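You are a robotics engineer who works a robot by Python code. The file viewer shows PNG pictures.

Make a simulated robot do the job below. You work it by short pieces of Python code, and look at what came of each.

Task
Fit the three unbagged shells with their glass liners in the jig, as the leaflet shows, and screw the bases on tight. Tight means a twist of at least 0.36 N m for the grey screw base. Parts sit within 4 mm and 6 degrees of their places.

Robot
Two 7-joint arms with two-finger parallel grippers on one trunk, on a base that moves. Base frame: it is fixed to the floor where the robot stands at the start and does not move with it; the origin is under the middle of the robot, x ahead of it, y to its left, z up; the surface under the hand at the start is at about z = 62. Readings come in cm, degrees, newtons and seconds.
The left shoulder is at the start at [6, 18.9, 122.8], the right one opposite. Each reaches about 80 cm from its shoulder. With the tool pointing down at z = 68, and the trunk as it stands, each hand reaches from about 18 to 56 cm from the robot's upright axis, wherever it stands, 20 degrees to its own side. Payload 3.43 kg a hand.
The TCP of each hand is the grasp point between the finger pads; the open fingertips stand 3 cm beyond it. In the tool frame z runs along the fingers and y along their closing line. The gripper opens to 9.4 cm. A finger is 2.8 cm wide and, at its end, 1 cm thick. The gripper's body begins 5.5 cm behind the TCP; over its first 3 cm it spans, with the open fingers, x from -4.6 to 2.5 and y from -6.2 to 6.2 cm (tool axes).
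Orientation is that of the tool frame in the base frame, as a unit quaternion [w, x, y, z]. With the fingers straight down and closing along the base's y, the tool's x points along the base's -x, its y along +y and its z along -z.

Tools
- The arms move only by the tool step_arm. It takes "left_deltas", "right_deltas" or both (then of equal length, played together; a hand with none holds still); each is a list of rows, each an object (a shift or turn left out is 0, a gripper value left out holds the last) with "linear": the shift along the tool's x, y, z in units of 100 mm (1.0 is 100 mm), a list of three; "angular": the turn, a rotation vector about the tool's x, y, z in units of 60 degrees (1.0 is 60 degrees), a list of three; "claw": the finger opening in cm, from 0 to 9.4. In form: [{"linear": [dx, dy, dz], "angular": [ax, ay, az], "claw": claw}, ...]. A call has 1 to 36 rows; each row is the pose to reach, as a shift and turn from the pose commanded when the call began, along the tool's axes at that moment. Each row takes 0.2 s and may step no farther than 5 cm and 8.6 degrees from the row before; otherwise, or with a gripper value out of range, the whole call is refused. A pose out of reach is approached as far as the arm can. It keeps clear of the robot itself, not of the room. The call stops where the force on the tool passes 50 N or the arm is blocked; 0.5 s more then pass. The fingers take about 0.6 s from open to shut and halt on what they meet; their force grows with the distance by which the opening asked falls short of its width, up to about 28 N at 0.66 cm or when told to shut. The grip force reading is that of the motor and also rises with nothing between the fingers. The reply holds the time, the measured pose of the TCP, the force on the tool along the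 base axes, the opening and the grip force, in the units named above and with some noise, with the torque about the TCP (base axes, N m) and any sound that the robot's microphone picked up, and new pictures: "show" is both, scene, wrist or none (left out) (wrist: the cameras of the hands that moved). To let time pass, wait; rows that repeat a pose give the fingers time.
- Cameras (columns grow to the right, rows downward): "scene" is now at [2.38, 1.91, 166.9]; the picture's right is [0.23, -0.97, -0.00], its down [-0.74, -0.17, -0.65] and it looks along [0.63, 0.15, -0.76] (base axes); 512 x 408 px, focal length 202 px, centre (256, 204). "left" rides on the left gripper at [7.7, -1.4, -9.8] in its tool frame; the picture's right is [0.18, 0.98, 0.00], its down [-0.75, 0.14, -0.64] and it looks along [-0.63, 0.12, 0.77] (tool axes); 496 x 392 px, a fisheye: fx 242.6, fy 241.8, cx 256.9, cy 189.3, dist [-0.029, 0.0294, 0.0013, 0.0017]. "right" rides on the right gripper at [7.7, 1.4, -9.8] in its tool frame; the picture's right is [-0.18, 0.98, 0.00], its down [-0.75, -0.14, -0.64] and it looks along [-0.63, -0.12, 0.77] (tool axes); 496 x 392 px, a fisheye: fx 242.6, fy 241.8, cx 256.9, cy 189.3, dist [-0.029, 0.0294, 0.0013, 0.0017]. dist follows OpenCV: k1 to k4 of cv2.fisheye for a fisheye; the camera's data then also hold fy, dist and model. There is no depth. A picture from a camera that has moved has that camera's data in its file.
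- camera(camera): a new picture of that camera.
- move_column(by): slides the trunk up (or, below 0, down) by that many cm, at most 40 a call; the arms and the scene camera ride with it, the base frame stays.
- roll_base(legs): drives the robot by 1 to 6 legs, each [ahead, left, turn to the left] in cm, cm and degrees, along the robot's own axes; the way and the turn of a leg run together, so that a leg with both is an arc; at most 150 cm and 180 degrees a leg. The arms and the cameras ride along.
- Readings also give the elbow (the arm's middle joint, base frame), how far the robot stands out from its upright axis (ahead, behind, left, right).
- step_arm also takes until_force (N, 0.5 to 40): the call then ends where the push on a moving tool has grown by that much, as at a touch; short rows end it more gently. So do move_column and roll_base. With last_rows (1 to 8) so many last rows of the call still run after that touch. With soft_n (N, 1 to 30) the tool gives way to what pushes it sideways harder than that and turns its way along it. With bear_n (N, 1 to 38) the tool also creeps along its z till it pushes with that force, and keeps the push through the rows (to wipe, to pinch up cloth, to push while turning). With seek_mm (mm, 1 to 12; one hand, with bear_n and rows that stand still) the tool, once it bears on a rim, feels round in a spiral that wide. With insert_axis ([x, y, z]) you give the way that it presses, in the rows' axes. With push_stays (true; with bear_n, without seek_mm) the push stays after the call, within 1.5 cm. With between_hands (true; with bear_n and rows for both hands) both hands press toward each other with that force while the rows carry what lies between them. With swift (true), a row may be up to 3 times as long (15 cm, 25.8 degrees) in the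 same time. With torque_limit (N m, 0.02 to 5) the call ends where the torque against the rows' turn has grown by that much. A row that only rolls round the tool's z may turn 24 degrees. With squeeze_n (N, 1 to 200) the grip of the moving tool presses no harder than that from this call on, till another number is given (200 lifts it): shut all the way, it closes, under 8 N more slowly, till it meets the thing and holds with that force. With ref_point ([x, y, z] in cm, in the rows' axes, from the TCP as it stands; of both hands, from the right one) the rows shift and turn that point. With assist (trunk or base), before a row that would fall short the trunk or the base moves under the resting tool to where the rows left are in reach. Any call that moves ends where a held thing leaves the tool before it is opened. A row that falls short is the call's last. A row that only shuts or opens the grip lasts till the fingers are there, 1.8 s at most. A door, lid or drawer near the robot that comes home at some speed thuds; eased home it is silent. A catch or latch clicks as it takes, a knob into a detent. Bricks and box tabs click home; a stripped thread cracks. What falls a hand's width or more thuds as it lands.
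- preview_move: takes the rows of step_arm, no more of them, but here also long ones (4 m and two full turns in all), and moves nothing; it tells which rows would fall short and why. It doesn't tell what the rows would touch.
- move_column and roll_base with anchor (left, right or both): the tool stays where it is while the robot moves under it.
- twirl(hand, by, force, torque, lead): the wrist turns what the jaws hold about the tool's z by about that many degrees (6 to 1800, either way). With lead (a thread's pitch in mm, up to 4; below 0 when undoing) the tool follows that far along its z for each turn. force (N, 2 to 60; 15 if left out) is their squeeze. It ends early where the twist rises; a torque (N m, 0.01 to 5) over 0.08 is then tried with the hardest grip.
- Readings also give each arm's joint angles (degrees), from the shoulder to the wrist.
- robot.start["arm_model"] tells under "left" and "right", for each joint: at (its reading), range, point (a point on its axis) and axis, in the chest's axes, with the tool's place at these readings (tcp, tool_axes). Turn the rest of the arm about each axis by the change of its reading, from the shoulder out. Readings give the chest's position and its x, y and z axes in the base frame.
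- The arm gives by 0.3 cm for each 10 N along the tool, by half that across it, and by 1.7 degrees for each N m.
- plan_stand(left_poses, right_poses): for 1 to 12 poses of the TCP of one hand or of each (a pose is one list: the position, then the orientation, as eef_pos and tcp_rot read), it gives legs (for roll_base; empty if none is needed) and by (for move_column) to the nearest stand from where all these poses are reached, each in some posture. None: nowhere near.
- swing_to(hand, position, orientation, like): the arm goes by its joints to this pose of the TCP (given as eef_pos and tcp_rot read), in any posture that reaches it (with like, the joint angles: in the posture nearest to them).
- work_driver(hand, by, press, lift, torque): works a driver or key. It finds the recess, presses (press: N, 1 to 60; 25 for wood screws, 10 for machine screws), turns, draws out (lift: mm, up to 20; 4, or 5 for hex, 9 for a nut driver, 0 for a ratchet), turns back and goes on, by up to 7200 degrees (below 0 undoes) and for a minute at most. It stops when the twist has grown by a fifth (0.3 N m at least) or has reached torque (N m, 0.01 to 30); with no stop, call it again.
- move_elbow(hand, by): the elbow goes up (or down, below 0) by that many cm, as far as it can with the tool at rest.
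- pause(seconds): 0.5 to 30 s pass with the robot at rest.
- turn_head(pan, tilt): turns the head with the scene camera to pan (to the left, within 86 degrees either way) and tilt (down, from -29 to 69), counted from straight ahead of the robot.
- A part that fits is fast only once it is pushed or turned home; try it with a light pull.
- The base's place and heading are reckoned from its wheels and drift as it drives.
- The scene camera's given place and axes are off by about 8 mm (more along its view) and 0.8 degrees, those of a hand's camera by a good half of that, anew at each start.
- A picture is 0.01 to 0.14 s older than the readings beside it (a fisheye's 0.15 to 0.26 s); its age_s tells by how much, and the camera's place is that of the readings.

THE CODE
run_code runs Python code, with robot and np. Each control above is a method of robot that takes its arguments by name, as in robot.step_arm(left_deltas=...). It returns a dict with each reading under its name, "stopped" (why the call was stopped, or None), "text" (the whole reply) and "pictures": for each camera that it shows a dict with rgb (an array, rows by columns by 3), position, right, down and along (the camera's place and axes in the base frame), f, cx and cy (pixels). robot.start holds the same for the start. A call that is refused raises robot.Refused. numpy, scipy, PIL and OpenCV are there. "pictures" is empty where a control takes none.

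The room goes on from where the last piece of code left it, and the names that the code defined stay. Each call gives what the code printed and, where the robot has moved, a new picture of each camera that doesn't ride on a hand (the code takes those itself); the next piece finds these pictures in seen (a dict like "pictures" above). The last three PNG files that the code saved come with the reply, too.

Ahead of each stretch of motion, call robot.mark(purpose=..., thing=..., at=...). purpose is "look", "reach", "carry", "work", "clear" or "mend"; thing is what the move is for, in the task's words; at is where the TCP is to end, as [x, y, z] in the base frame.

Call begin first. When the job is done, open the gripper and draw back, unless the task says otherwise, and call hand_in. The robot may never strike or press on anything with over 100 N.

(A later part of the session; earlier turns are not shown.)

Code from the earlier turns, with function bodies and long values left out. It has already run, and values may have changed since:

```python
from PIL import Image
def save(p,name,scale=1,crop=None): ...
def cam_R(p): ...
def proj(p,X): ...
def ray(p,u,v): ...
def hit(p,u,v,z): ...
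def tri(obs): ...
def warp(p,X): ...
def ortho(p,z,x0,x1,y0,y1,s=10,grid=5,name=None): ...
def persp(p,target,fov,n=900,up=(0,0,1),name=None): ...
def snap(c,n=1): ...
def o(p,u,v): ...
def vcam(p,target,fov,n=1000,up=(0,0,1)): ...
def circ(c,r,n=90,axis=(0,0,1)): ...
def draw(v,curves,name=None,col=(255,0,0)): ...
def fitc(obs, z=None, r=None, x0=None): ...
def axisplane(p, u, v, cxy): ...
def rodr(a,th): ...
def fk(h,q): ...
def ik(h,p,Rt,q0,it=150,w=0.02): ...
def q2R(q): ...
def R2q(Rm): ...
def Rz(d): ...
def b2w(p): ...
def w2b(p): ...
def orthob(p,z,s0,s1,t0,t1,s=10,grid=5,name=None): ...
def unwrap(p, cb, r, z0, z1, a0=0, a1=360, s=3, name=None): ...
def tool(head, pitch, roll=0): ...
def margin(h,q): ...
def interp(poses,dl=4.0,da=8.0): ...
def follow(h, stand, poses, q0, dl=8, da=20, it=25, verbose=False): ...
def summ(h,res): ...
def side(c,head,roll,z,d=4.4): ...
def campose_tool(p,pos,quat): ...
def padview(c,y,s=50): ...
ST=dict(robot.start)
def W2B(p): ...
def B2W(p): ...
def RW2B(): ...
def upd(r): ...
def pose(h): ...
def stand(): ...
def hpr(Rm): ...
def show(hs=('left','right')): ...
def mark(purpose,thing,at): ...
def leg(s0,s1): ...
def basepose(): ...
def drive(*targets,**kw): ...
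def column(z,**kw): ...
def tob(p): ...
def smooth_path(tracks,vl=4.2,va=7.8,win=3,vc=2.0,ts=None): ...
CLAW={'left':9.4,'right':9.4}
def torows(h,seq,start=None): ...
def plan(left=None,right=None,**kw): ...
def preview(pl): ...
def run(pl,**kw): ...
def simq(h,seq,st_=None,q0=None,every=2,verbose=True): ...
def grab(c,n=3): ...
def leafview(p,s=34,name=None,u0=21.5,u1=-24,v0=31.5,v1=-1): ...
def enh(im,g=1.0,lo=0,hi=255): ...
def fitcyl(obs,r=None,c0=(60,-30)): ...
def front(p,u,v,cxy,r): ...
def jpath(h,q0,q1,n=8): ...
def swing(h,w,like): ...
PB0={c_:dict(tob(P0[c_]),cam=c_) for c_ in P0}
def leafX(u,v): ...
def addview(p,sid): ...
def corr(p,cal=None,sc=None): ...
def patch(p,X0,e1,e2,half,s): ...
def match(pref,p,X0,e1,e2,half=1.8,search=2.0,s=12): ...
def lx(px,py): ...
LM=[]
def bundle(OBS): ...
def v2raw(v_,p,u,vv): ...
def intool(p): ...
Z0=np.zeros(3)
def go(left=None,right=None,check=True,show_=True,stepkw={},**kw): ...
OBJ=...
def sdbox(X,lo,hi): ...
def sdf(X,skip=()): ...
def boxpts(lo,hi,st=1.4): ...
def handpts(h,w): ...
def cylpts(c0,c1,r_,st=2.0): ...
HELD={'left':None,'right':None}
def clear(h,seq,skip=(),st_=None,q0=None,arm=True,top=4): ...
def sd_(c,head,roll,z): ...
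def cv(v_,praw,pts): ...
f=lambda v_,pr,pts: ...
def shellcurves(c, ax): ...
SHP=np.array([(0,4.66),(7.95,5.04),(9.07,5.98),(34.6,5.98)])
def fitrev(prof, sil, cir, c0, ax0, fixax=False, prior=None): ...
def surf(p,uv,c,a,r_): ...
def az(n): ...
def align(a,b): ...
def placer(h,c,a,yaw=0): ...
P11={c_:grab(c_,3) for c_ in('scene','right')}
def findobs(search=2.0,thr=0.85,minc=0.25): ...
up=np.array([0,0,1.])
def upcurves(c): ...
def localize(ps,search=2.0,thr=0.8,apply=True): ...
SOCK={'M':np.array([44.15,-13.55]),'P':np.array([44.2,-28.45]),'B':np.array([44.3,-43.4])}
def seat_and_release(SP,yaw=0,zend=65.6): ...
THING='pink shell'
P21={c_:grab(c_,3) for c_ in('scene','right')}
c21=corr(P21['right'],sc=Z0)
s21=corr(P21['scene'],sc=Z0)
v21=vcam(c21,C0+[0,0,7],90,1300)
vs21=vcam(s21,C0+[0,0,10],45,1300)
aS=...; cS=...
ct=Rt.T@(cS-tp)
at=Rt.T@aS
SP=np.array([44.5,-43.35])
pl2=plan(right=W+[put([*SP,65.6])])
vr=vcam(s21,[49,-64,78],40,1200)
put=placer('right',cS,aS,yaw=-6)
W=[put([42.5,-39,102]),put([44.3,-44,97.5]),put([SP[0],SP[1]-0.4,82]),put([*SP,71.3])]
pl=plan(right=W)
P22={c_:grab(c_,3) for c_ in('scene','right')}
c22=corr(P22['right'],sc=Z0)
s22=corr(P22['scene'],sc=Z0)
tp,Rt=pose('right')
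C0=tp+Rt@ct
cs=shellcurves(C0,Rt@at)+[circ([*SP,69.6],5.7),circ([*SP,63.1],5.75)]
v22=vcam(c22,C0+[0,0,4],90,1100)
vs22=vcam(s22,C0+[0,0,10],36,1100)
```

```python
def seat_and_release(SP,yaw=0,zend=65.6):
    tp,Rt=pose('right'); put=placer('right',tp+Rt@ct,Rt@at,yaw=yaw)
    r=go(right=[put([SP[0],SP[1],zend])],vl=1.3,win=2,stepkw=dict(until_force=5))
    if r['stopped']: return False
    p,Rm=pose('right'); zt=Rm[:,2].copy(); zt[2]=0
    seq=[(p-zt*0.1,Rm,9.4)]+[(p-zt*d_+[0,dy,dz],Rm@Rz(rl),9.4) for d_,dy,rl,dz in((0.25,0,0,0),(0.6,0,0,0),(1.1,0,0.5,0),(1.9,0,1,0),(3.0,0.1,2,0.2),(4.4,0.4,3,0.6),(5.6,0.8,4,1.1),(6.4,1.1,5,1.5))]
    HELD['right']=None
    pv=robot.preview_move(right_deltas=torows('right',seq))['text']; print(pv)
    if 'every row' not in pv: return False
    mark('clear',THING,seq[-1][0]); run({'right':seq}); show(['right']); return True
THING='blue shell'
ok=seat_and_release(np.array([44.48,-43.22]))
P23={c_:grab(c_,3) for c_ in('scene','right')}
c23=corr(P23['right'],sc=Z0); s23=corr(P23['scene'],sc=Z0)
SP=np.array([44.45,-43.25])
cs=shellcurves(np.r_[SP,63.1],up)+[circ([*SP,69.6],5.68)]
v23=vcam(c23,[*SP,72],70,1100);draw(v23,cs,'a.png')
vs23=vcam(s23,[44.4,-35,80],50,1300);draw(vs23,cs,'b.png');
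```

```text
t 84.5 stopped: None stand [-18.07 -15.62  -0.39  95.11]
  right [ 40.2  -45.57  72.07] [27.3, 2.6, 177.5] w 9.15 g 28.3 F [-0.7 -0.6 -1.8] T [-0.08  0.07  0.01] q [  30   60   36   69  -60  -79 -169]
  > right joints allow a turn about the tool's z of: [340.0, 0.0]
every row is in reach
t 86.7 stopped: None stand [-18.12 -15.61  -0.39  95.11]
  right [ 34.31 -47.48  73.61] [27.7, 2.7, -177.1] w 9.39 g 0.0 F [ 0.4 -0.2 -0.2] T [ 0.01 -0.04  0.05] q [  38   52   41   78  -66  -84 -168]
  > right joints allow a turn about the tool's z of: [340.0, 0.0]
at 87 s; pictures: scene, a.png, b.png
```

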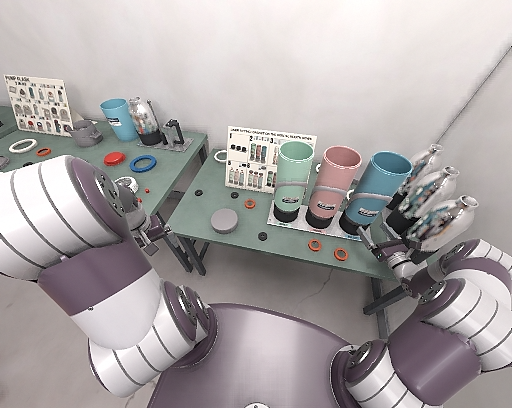

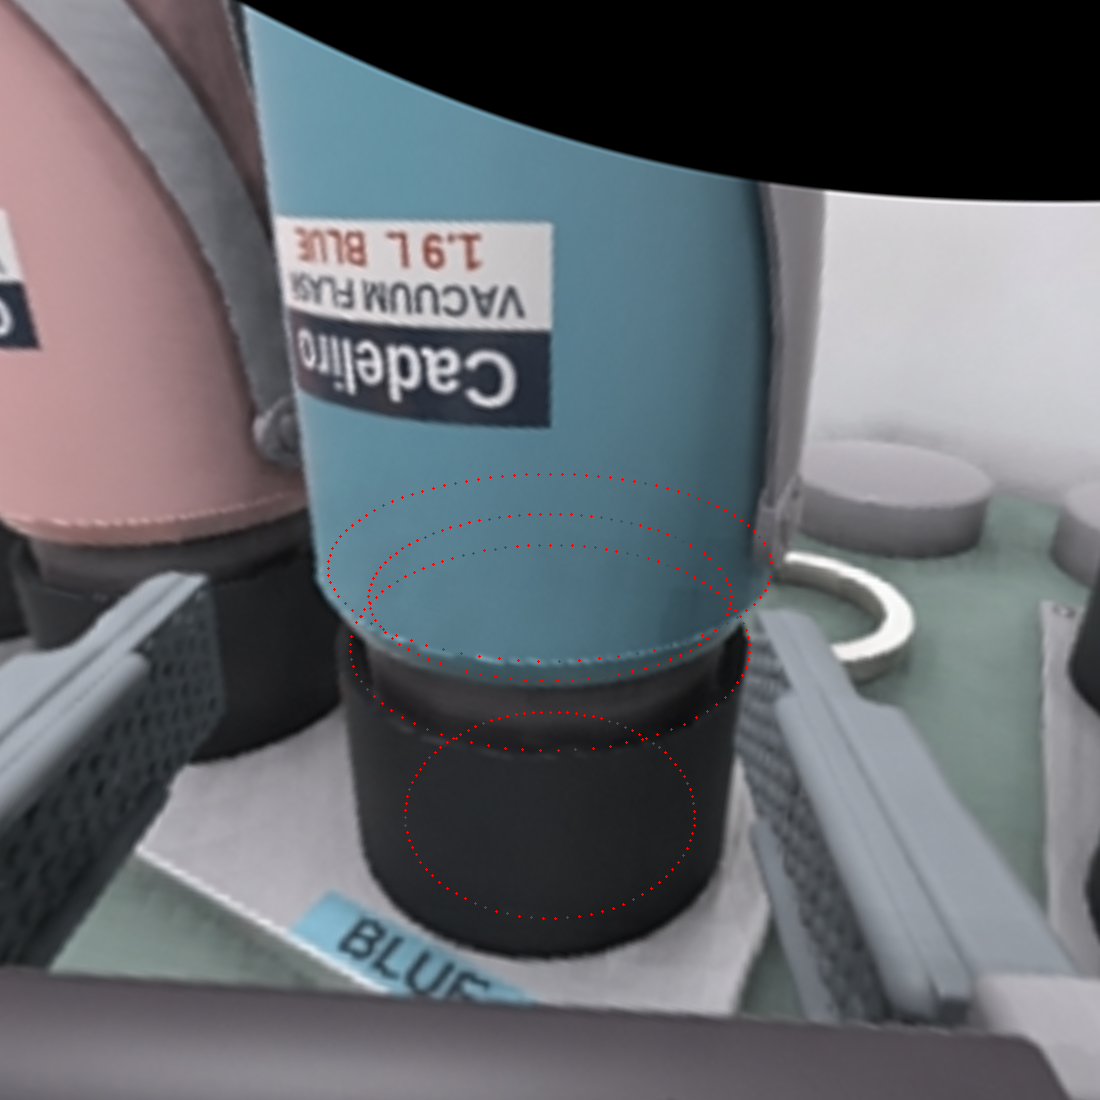

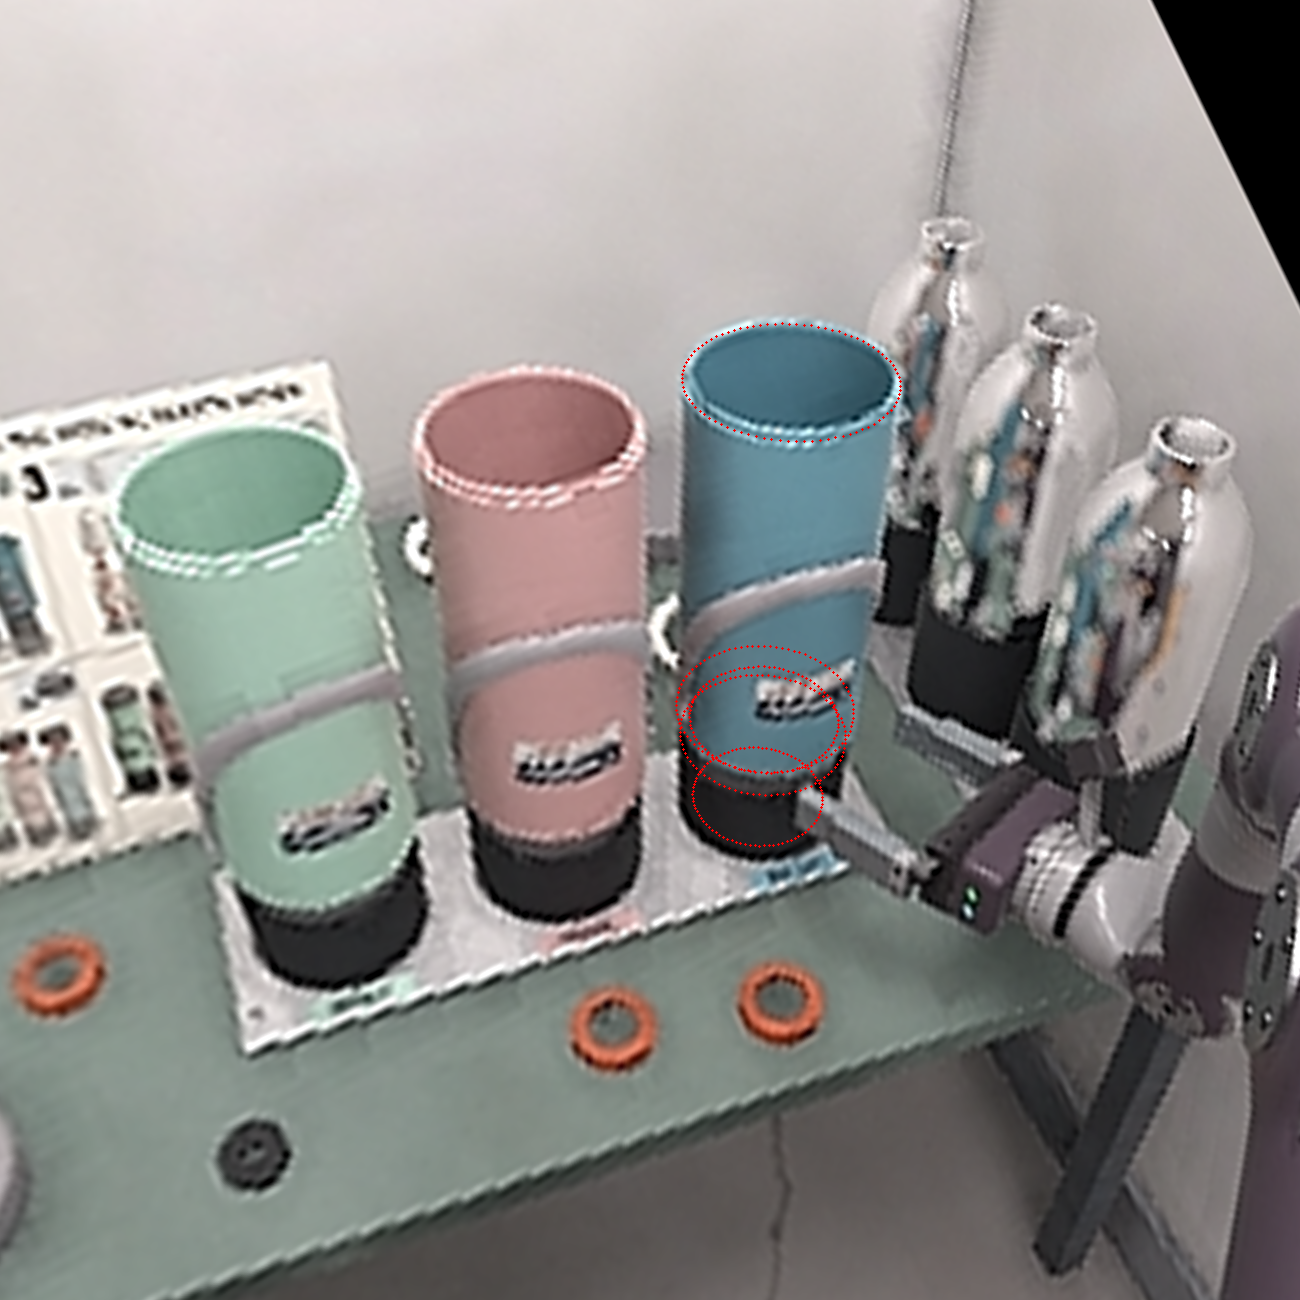

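```python
OBJ['blue']=(44.4,-43.3,6.8,69,97.9); HELD['right']=None
print('blue label',az(surf(v23,(550,428),np.r_[SP+[-0.1,0.25],63.1],up,5.98)[1])-32.5)
def shoulder(h,st_): 
    return np.array([st_[0],st_[1],st_[3]])+Rz(st_[2])@np.array([5.87,18.88 if h=='left' else -18.89,0])
def inplane(h,st_,tip,pitch,dh=0,roll=0):
    sh_=shoulder(h,st_); hd=np.degrees(np.arctan2(tip[1]-sh_[1],tip[0]-sh_[0]))+dh; Rm=tool(hd,pitch,roll)
    return (np.array(tip,float)-Rm[:,2]*2.8,Rm)
G={'g1':(46,4.3,63),'g2':(30.3,-28,63),'g3':(28.8,-38.3,63),'l1':(35.8,-64,94),'l2':(49.6,-64,94),'l3':(63.4,-64,94)}
for st_ in [(-6,-38,0,116),(-3,-38,0,119),(-6,-32,0,114),(-2,-42,0,120)]:
    print(st_)
    for n,pt in (('l3',55),('l3',62),('g3',78),('l2',78),('g3',70),('l2',70),('g2',80),('l1',80),('g2',90),('l1',90)):
        r_=follow('right',st_,[inplane('right',st_,G[n],pt)],[0,40,30,80,0,20,0],it=10)[0]
        print('   ',n,pt,r_[0].round().astype(int),round(r_[1]+r_[2],1))
```

```text
blue label 179.6636506512636
(-6, -38, 0, 116)
    l3 55 [ 6 50 18 64  0 13  0] 0.0
    l3 62 [ 6 56 12 58  0 26  0] 0.0
    g3 78 [-33  64  53  65   0 -14   0] 0.0
    l2 78 [ 8 40 14 85  0 29  0] 0.0
    g3 70 [-33  62  60  63   0 -26   0] 0.0
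    l2 70 [ 8 34 19 91  0 16  0] 0.0
    g2 80 [-44  76  30  63   7   0  -7] 0.0
    l1 80 [ 11  19  23 114   0  14   0] 0.0
    g2 90 [-44  85  17  62   0  17   0] 0.0
    l1 90 [ 11  27  17 108   0  29   0] 0.0
(-3, -38, 0, 119)
    l3 55 [ 7 47 23 70  0  4  0] 0.0
    l3 62 [ 7 51 18 66  0 17  0] 0.0
    g3 78 [-36  69  54  62   0 -17   0] 0.0
    l2 78 [ 9 38 19 91  0 21  0] 0.0
    g3 70 [-36  67  64  57   0 -28   0] 0.0
    l2 70 [ 9 32 24 96  0  8  0] 0.0
    g2 80 [-47  76  43  50   7   0  -7] 0.0
    l1 80 [ 12  18  31 116   0   6   0] 0.0
    g2 90 [-47  90  15  62   0  13   0] 0.0
    l1 90 [ 12  25  23 111   0  21   0] 0.0
(-6, -32, 0, 114)
    l3 55 [12 51 16 62  0 16  0] 0.0
    l3 62 [12 56 10 55  0 30  0] 0.0
    g3 78 [-24  59  54  75   0 -20   0] 0.0
    l2 78 [15 40 12 82  0 34  0] 0.0
    g3 70 [-24  58  59  75   0 -32   0] 0.0
    l2 70 [15 34 17 89  0 20  0] 0.0
    g2 80 [-37  64  46  65   0  -5   0] 0.0
    l1 80 [ 20  20  19 112   0  19   0] 0.0
    g2 90 [-37  75  23  74   0   9   0] 0.0
    l1 90 [ 20  28  13 105   0  34   0] 0.0
(-2, -42, 0, 120)
    l3 55 [ 3 46 25 73  0  1  0] 0.0
    l3 62 [ 3 50 20 69  0 13  0] 0.0
    g3 78 [-42  72  53  57   0 -14   0] 0.0
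    l2 78 [ 4 36 21 93  0 18  0] 0.0
    g3 70 [-42  70  63  51   0 -24   0] 0.0
    l2 70 [ 4 31 27 98  0  4  0] 0.0
    g2 80 [-51  88  22  59   3   1  -3] 0.0
    l1 80 [  6  17  34 118   0   2   0] 0.0
    g2 90 [-51  95  12  53   0  19   0] 0.0
    l1 90 [  6  24  27 112   0  17   0] 0.0
at 87 s; pictures: none, as the robot has not moved
```

```python
st_=stand()
def inp(h,p,pitch,roll=0,dh=0,st_=None):
    sh_=shoulder(h,st_ or stand()); return (np.array(p,float),tool(np.degrees(np.arctan2(p[1]-sh_[1],p[0]-sh_[0]))+dh,pitch,roll))
W=[(np.array([28,-47,78]),tool(20,3,-165)),inp('right',[26,-38,84],15,-100),inp('right',[26,-27,85],35,-40),inp('right',[27,-13,80],62,0)]
pl=plan(right=W,va=14); clear('right',pl['right']); simq('right',pl['right']); r=preview(pl); print(r.keys())
```

```text
right clearance [(2.3, 'hand', 'blue', 0), (4.0, 'hand', 'rack1', 0), (4.1, 'hand', 'liner1', 0), (4.3, 'hand', 'sockB', 0)]
   ik err 0.0 min margin 5 min|J6| 0 end q [-29  30   3 119  37   0 -37]
0 [ 34. -47.  74.] [  38   49   45   76  -66  -83 -167] 0.0 elb [  9. -52. 101.] wr [ 15. -57.  75.]
2 [ 30. -47.  77.] [  40   35   57   84  -62  -85 -162] 0.0 elb [  7. -51. 104.] wr [ 11. -54.  78.]
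4 [ 27. -44.  80.] [  34   21   63   99  -46  -88 -147] 0.0 elb [  5. -47. 108.] wr [  7. -48.  81.]
6 [ 27. -41.  82.] [  19   12   61  114  -21  -88 -122] 0.0 elb [  6. -41. 112.] wr [  6. -41.  85.]
8 [ 26. -37.  84.] [  3   5  51 126   0 -75 -96] 0.0 elb [  4. -35. 117.] wr [  7. -36.  90.]
10 [ 26. -32.  85.] [ -7   2  40 131   7 -55 -70] 0.0 elb [  1. -33. 121.] wr [  8. -32.  94.]
12 [ 26. -26.  84.] [-15   3  32 130   8 -37 -45] 0.0 elb [ -0. -31. 122.] wr [ 10. -29.  97.]
14 [ 27. -19.  82.] [-25  12  24 120  19 -15 -33] 0.0 elb [  2. -28. 122.] wr [ 14. -22.  98.]
16 [ 27. -14.  80.] [-29  25  11 116  35  -1 -36] 0.0 elb [  4. -26. 120.] wr [ 18. -18.  98.]
17 [ 27. -13.  80.] [-29  30   3 119  37   0 -37] 0.0 elb [  5. -25. 120.] wr [ 19. -18.  98.]
18 rows: every row is in reach
dict_keys(['stopped', 'text', 'every row is in reach', 'pictures'])
at 87 s; pictures: scene
```

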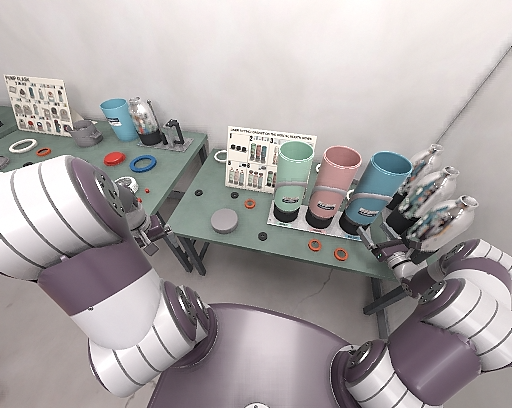

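```python
def jseq(h,q0,q1,n=14,st_=None):
    st_=st_ or stand(); Rr=Rz(st_[2]); c_=np.array([st_[0],st_[1],st_[3]]); out=[]
    for a in np.linspace(0,1,n):
        p,Rm,pts,_=fk(h,np.array(q0)*(1-a)+np.array(q1)*a); out.append((Rr@p+c_,Rr@Rm,None))
    return out
W=[(np.array([28,-47.5,77]),tool(22,3,-170)),(np.array([24,-43,82]),tool(8,10,-140))]
pl=plan(right=W,va=7.8); clear('right',pl['right'])
qa=simq('right',pl['right'],verbose=False)[-1][0]
tgt=inp('right',[29,-13,78],62,0)
qt=follow('right',stand(),[tgt],[-29,30,20,85,0,15,0],it=10)[0][0]; print(qt.round())
sq=jseq('right',qa,qt); clear('right',sq,arm=False); print([s_[0].round() for s_ in sq[::2]])
```

```text
right clearance [(2.3, 'hand', 'blue', 0), (3.9, 'hand', 'rack1', 0), (4.0, 'hand', 'liner1', 0), (4.2, 'hand', 'sockB', 0)]
   ik err 0.0 min margin 5 min|J6| 83 end q [  34    8   63  113  -42  -83 -143]
[-28.  26.  21. 104.   1.   1.  -1.]
right clearance [(-2.1, 'hand', 'pink', 8), (3.1, 'hand', 'mint', 12), (3.6, 'hand', 'blue', 5), (6.9, 'hand', 'sockP', 8)]
[array([ 24., -43.,  82.]), array([ 27., -41.,  80.]), array([ 30., -38.,  79.]), array([ 32., -34.,  78.]), array([ 33., -29.,  77.]), array([ 33., -23.,  77.]), array([ 31., -16.,  78.])]
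at 87 s; pictures: none, as the robot has not moved
```

```python
W=[(np.array([28,-47.5,77]),tool(22,3,-168)),(np.array([25,-42,82]),tool(6,10,-120)),(np.array([26,-34,84]),tool(2,22,-50))]
pl=plan(right=W,va=13); clear('right',pl['right'])
mark('reach','orange gasket',[44.7,4,65.6])
go(right=W,va=13,stepkw=dict(swift=True))
drive((-15,18,0))
P24={'scene':grab('scene',3)}; localize([P24['scene']]); show()
tgt=inplane('right',stand(),(44,4,71),62)
qt=follow('right',stand(),[tgt],[-10,40,20,75,0,15,0],it=10)[0][0]; print(qt.round())
sq=jseq('right',ST['right_joint angles'],qt); clear('right',sq,arm=False); print([s_[0].round() for s_ in sq[::2]])
```

```text
right clearance [(2.4, 'hand', 'blue', 0), (3.9, 'hand', 'rack1', 0), (4.0, 'hand', 'liner1', 0), (4.2, 'hand', 'sockB', 0)]
   ik err 0.0 min margin 5 min|J6| 68 end q [  0   5  44 130  -2 -68 -50]
t 90.2 stopped: None stand [-18.14 -15.59  -0.39  95.13]
  right [ 26.16 -33.9   83.96] [2.0, 21.9, -49.8] w 9.39 g 0.0 F [-0.2  0.1 -0.5] T [-0.01  0.    0.  ] q [ -1  13  35 136  -2 -72 -50]
  > right joints allow a turn about the tool's z of: [220.0, -120.0]
shift [-0.31 -0.26  0.5 ] n [19] med px 0.08 sd [0.05 0.17 0.15]
t 92.8 stopped: None stand [-15.26  18.16   0.34  95.09]
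  left [ 7.31 55.95 85.92] [45.4, 89.9, 0.0] w 9.41 g 0.2 F [-0.2  0.7  0.2] T [-0.   -0.01  0.01] q [ 49 -15  35 118   0  42  -4]
  right [29.36  0.43 83.88] [2.7, 21.8, -49.9] w 9.39 g 0.2 F [ 0.4 -0.5  0. ] T [0.   0.   0.01] q [ -1  13  35 136  -2 -72 -50]
[-5. 38. 22. 88.  0.  4. -0.]
right clearance [(3.6, 'hand', 'mint', 7), (5.3, 'hand', 'base1', 10), (5.6, 'hand', 'sockM', 11), (7.0, 'hand', 'g1', 13)]
[array([29.,  1., 84.]), array([32.,  1., 82.]), array([35.,  1., 79.]), array([37.,  2., 77.]), array([39.,  2., 76.]), array([41.,  3., 75.]), array([42.,  4., 74.])]
at 93 s; pictures: scene
```

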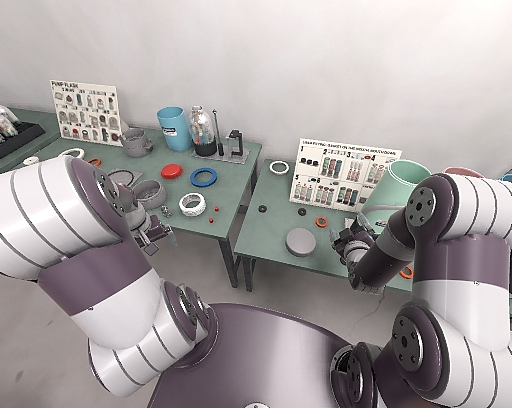

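```python
tgt=inplane('right',stand(),(45,5,70),70)
qt=follow('right',stand(),[tgt],[-10,45,20,75,0,15,0],it=10)[0][0]; print(qt.round())
sq=jseq('right',ST['right_joint angles'],qt); clear('right',sq,arm=False)
swing('right',tgt,qt); show(['right'])
P25={c_:grab(c_,3) for c_ in('scene','right')}
c25=corr(P25['right'],sc=Z0)
v25=vcam(c25,[46,4.3,63],40,1100); draw(v25,[circ([46,4.3,63.7],2.75),circ([46,4.3,62.5],2.75)],'a.png'); save(P25['right'],'b.png',2)
```

```text
[-6. 45. 16. 79.  0. 19. -0.]
right clearance [(3.6, 'hand', 'mint', 7), (4.8, 'hand', 'base1', 10), (5.8, 'hand', 'sockM', 9), (5.9, 'hand', 'g1', 13)]
t 94.9 stopped: None stand [-15.15  18.07   0.34  95.1 ]
  right [44.06  4.95 72.69] [5.7, 70.0, -0.1] w 9.39 g 0.2 F [-0.1 -0.8  0.3] T [-0.01 -0.    0.01] q [-6 47 11 84 -1 18  1]
at 95 s; pictures: scene, a.png, b.png
```

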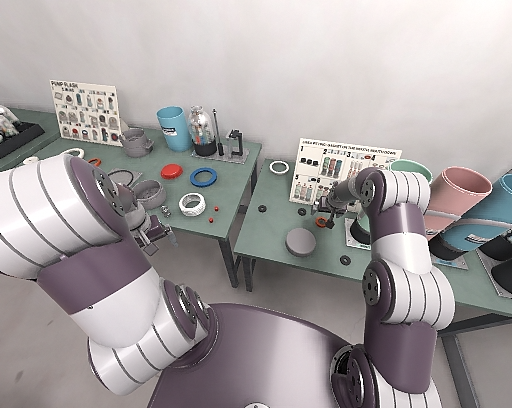

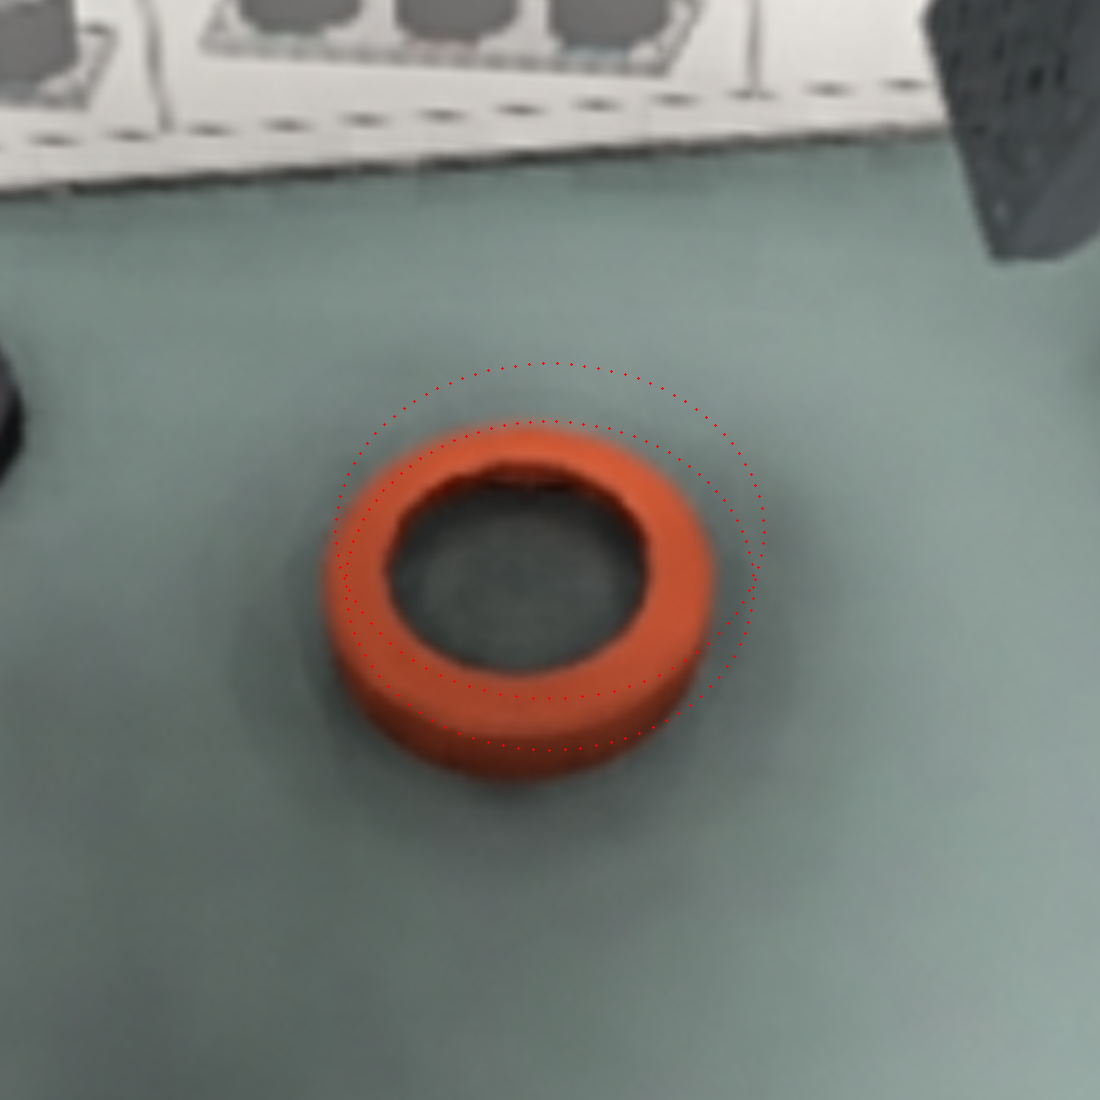

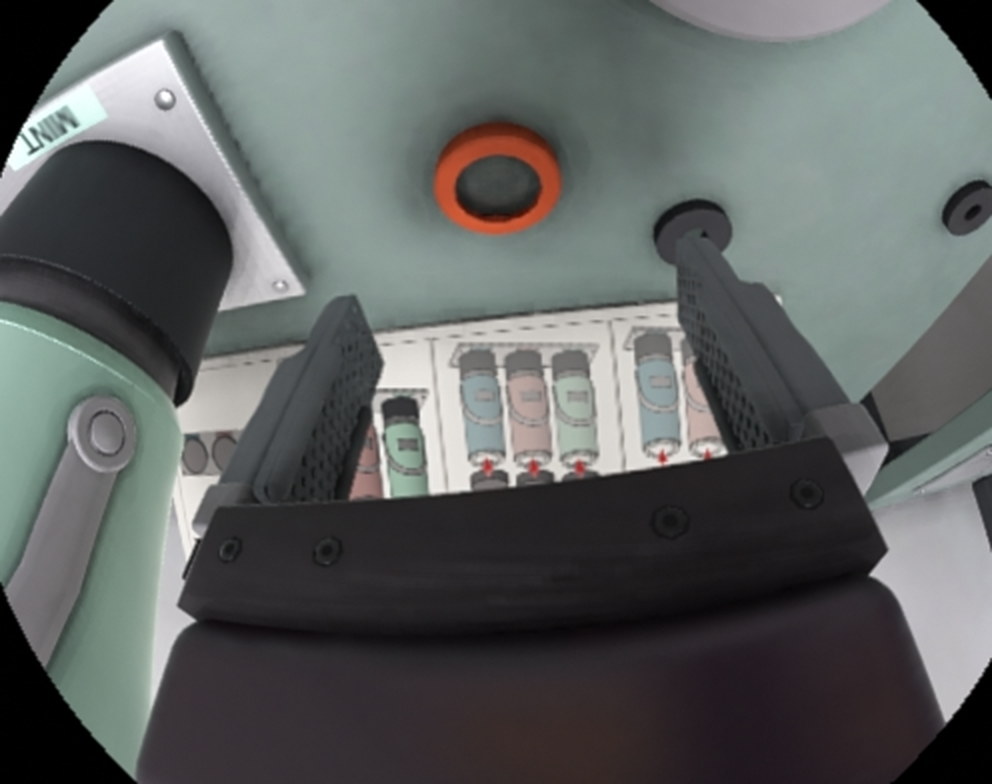

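```python
print(localize([P25['right'],P25['scene']],search=1.0)); c25=corr(P25['right'],sc=Z0)
v25b=dict(v25); 
vv=vcam(c25,[46,4.3,63],40,1100)
raw25=dict(c25)
def cv2_(v_,cold,pts): return [tuple(proj(cold,v_['position']+10*ray(v_,*uv))) for uv in pts]
c25old=dict(c25); c25old['position']=v25['position']
inner=cv2_(v25,c25old,[(386,570),(420,492),(520,458),(615,492),(650,570),(615,642),(520,676),(420,642)])
outer=cv2_(v25,c25old,[(324,585),(375,478),(520,422),(665,478),(716,585)])
bot=cv2_(v25,c25old,[(350,700),(420,762),(520,783),(620,760),(685,700)])
for z in (63.0,63.3,63.6): print(z,fitc([(c25,inner)],z=z),fitc([(c25,outer)],z=z))
for z in (62.0,62.3,62.6): print(z,fitc([(c25,bot)],z=z))
# leaflet's bottom edge and table from triangulation with the first left picture
cL0=corr(PB0['left'])
vl0=vcam(cL0,[46,4.3,63],12,600); draw(vl0,[circ([45.9,4.5,63.2],2.62),circ([45.9,4.5,63.2],1.72)],'a.png')
c11=corr(P11['right']); v=vcam(c11,[46,4.3,63],25,600); draw(v,[circ([45.9,4.5,63.2],2.62),circ([45.9,4.5,63.2],1.72),circ([45.9,4.5,62.2],2.62)],'b.png');
```

```text
shift [ 0.06  0.02 -0.05] n [ 5 15] med px 0.08 sd [0.03 0.08 0.09]
[ 0.05623472  0.02266235 -0.05258804]
63.0 (array([45.91,  4.72, 63.  ,  1.77]), np.float64(0.023)) (array([45.78,  4.71, 63.  ,  2.56]), np.float64(0.026))
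63.3 (array([45.68,  4.74, 63.3 ,  1.74]), np.float64(0.023)) (array([45.56,  4.72, 63.3 ,  2.51]), np.float64(0.026))
63.6 (array([45.45,  4.75, 63.6 ,  1.71]), np.float64(0.022)) (array([45.33,  4.73, 63.6 ,  2.46]), np.float64(0.025))
62.0 (array([45.71,  4.74, 62.  ,  2.57]), np.float64(0.009))
62.3 (array([45.5 ,  4.75, 62.3 ,  2.52]), np.float64(0.009))
62.6 (array([45.29,  4.76, 62.6 ,  2.48]), np.float64(0.009))
at 95 s; pictures: a.png, b.png
```

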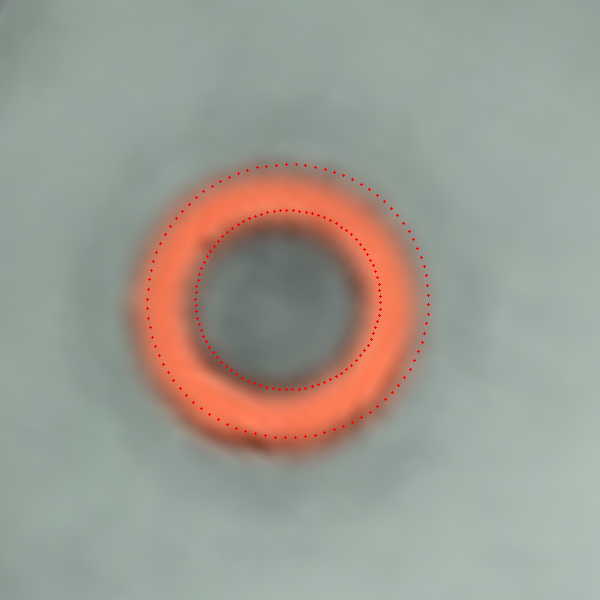

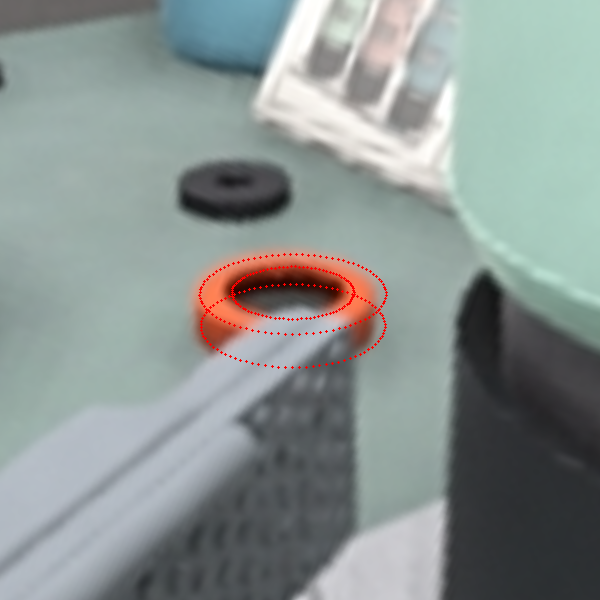

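```python
ZT=62.2
def gasket_pose(c,pitch,hd,gap=0.12):
    Rm=tool(hd,pitch); f_=Rz(hd)@np.array([1.,0,0]); cp=np.cos(np.radians(pitch))
    tipc=np.r_[c[:2],ZT+gap+1.4*cp]+f_*(0.45 if pitch<80 else 0)
    return tipc-3*Rm[:,2],Rm
hd=hpr(pose('right')[1])[0]
w=gasket_pose([45.6,4.73],70,hd)
go(right=[(w[0]+[0,0,2.5],w[1],6.6),(w[0],w[1],6.6)],vl=[2.5,1.0],win=2,stepkw=dict(until_force=4))
def claw(h,c,n=3,**kw):
    r=upd(robot.step_arm(**{h+'_deltas':[{'claw':float(c)}]*n},**kw)); CLAW[h]=c; show([h]); return r
print(w[0])
```

```text
t 98.2 stopped: None stand [-15.06  18.1    0.29  95.09]
  right [45.12  4.7  65.61] [5.5, 70.2, -0.3] w 6.59 g 0.0 F [ 0.7 -0.6 -0.4] T [ 0.   -0.02 -0.01] q [-6 58 12 76 -1 14  1]
  > right joints allow a turn about the tool's z of: [170.0, -170.0]
[45.02678786  4.67278582 65.61790606]
at 98 s; pictures: scene
```

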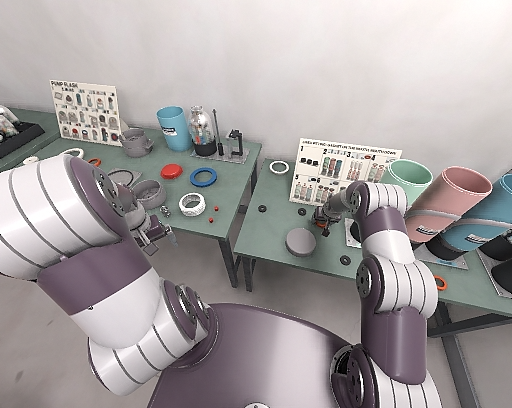

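```python
claw('right',3.5,n=2)
P26={'right':grab('right',3)}
c26=corr(P26['right'],sc=Z0)
v26=vcam(c26,[45.6,4.7,63],50,1100); draw(v26,[circ([45.6,4.73,63.3],2.55),circ([45.6,4.73,63.3],1.74),circ([45.6,4.73,62.2],2.55)],'a.png');
```

```text
t 98.9 stopped: None stand [-15.07  18.1    0.29  95.09]
  right [45.01  4.65 65.54] [5.3, 70.0, -0.4] w 5.02 g 27.8 F [ 1.  -0.   0.2] T [ 0.02 -0.02 -0.01] q [-6 58 13 77  0 13  0]
  > right joints allow a turn about the tool's z of: [170.0, -170.0]
at 99 s; pictures: scene, a.png
```

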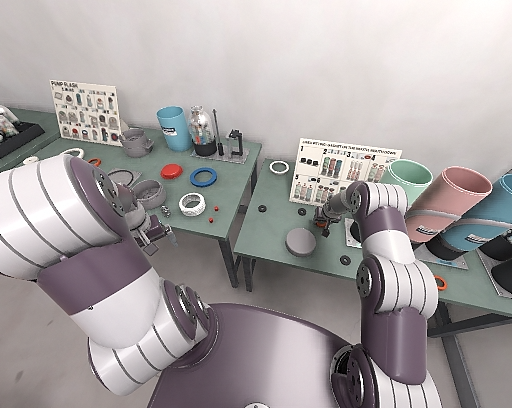

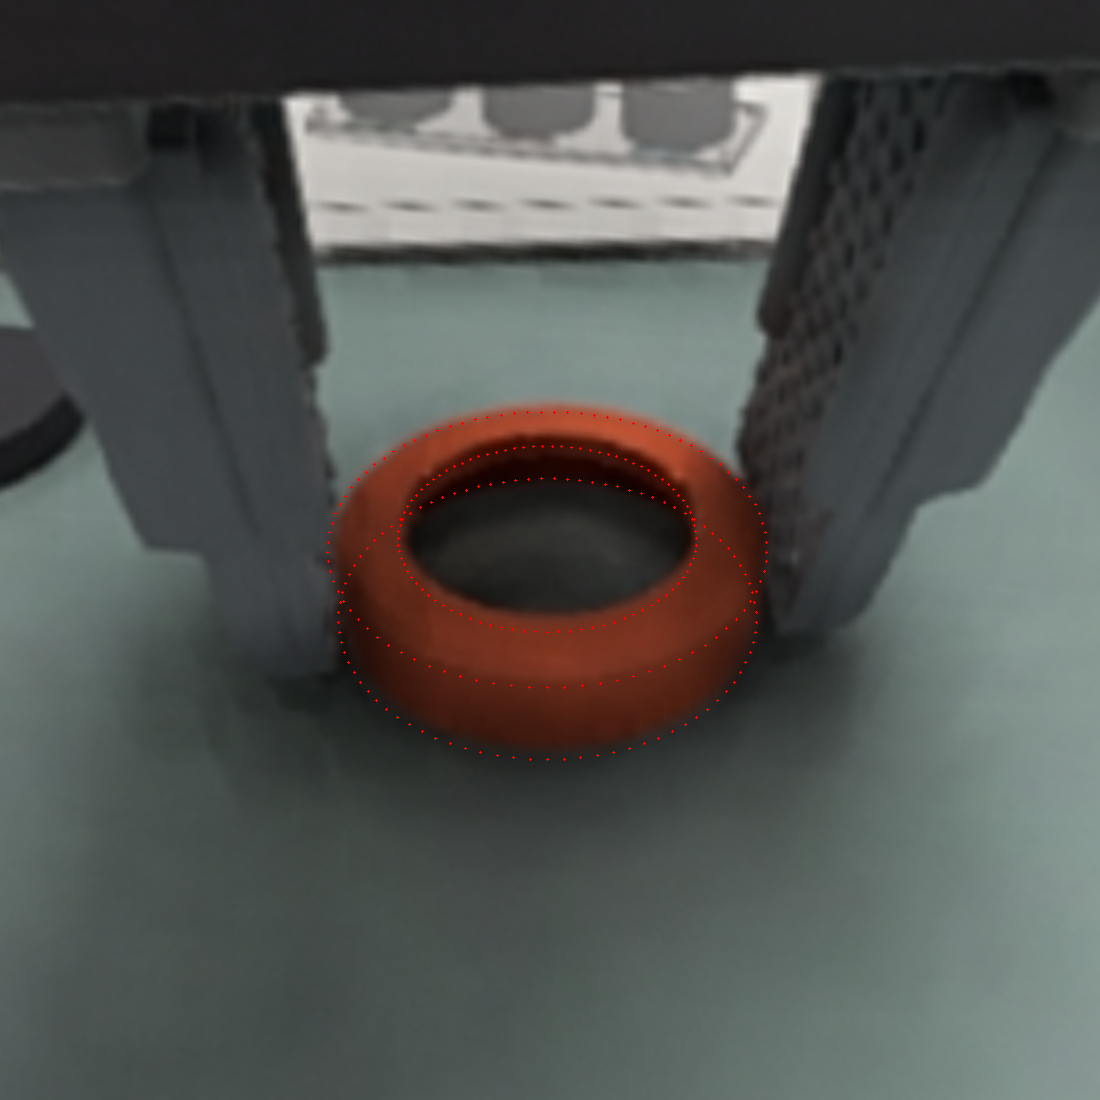

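```python
inn=[(405,530),(440,465),(550,434),(660,465),(694,530),(660,588),(550,615),(440,588)]
print(fitc([(v26,inn)],z=63.45),fitc([(v26,[(334,550),(380,460),(550,402),(720,460),(765,550)])],z=63.3),fitc([(v26,[(360,670),(440,730),(550,752),(660,730),(740,670)])],z=62.25))
tp,Rt=pose('right'); GT=Rt.T@(np.array([45.68,4.72,62.25])-tp); GA=Rt.T@up; print(GT,GA)
for n in('g1',): OBJ.pop(n,None)
for l in LM:
    if np.hypot(l['X'][0]-46,l['X'][1]-4.5)<1.5 and l['X'][2]<64.5: l['gone']=True
mark('carry','orange gasket',[62.4,-64,97])
go(right=[(tp+[-0.5,0,4],Rt),(tp+[-2,-2,16.5],Rt)])
column(118)
drive((-4,-38,0))
P27={c_:grab(c_,3) for c_ in('scene','right')}; localize([P27['scene'],P27['right']]); show()
save(P27['right'],'a.png',2.5)
```

```text
(array([45.66,  4.7 , 63.45,  1.71]), np.float64(0.022)) (array([45.81,  4.69, 63.3 ,  2.52]), np.float64(0.044)) (array([45.67,  4.69, 62.25,  2.56]), np.float64(0.005))
[0.49615628 0.01063105 3.3204838 ] [-0.34194341 -0.00266238 -0.93971677]
t 100.8 stopped: None stand [-15.09  18.09   0.29  95.09]
  right [43.01  2.51 81.88] [5.3, 70.0, -0.4] w 5.02 g 27.8 F [-0.  -0.3 -0.4] T [ 0.02 -0.01  0.01] q [-3 35  9 88  2 27 -4]
  > right joints allow a turn about the tool's z of: [170.0, -160.0]
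shift [-0.37 -0.69  1.02] n [14 13] med px 0.2 sd [0.03 0.17 0.14]
t 108.9 stopped: None stand [ -3.47 -38.37   0.75 117.81]
  left [ 18.62  -0.42 108.88] [45.9, 89.9, 0.0] w 9.41 g 0.2 F [-0.1  0.3 -0.1] T [-0.03 -0.02  0.04] q [ 49 -14  32 120   0  42  -4]
  right [ 54.56 -53.47 104.87] [6.4, 70.0, 0.2] w 5.02 g 28.5 F [-0.5  0.2 -0.3] T [ 0.01 -0.03 -0.02] q [-3 35 10 88  2 28 -4]
at 109 s; pictures: scene, a.png
```

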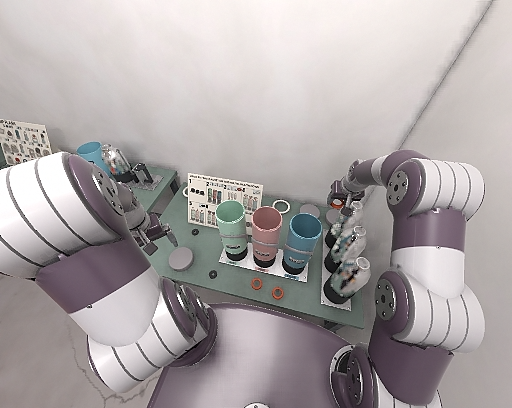

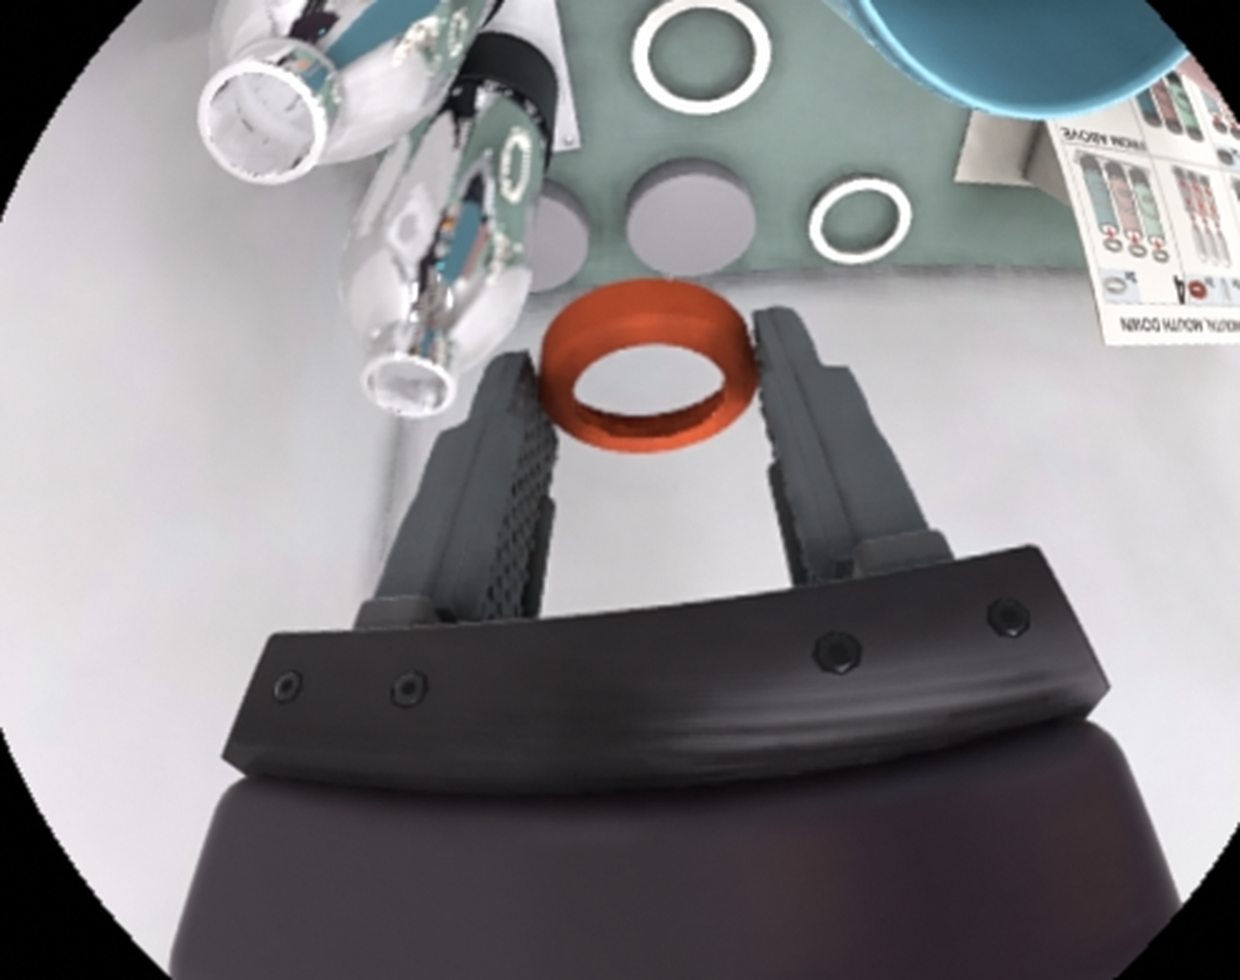

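```python
c27=corr(P27['right'],sc=Z0); s27=corr(P27['scene'],sc=Z0)
va=vcam(c27,[63.4,-64,94],22,700); vb=vcam(c27,[49.6,-64,94],30,700)
Image.fromarray(np.hstack([draw(va,[circ([63.4,-64,94.3],2.2)]),draw(vb,[circ([49.6,-64,94.3],2.2)])])).save('a.png')
vc_=vcam(s27,[48,-64,94],22,1000); draw(vc_,[circ([s_,-64,94.3],2.2) for s_ in(35.8,49.6,63.4)],'b.png')
ortho(c27,62.2,52,92,-76,-15,s=22,name='c.png');
```

```text
at 109 s; pictures: a.png, b.png, c.png
```

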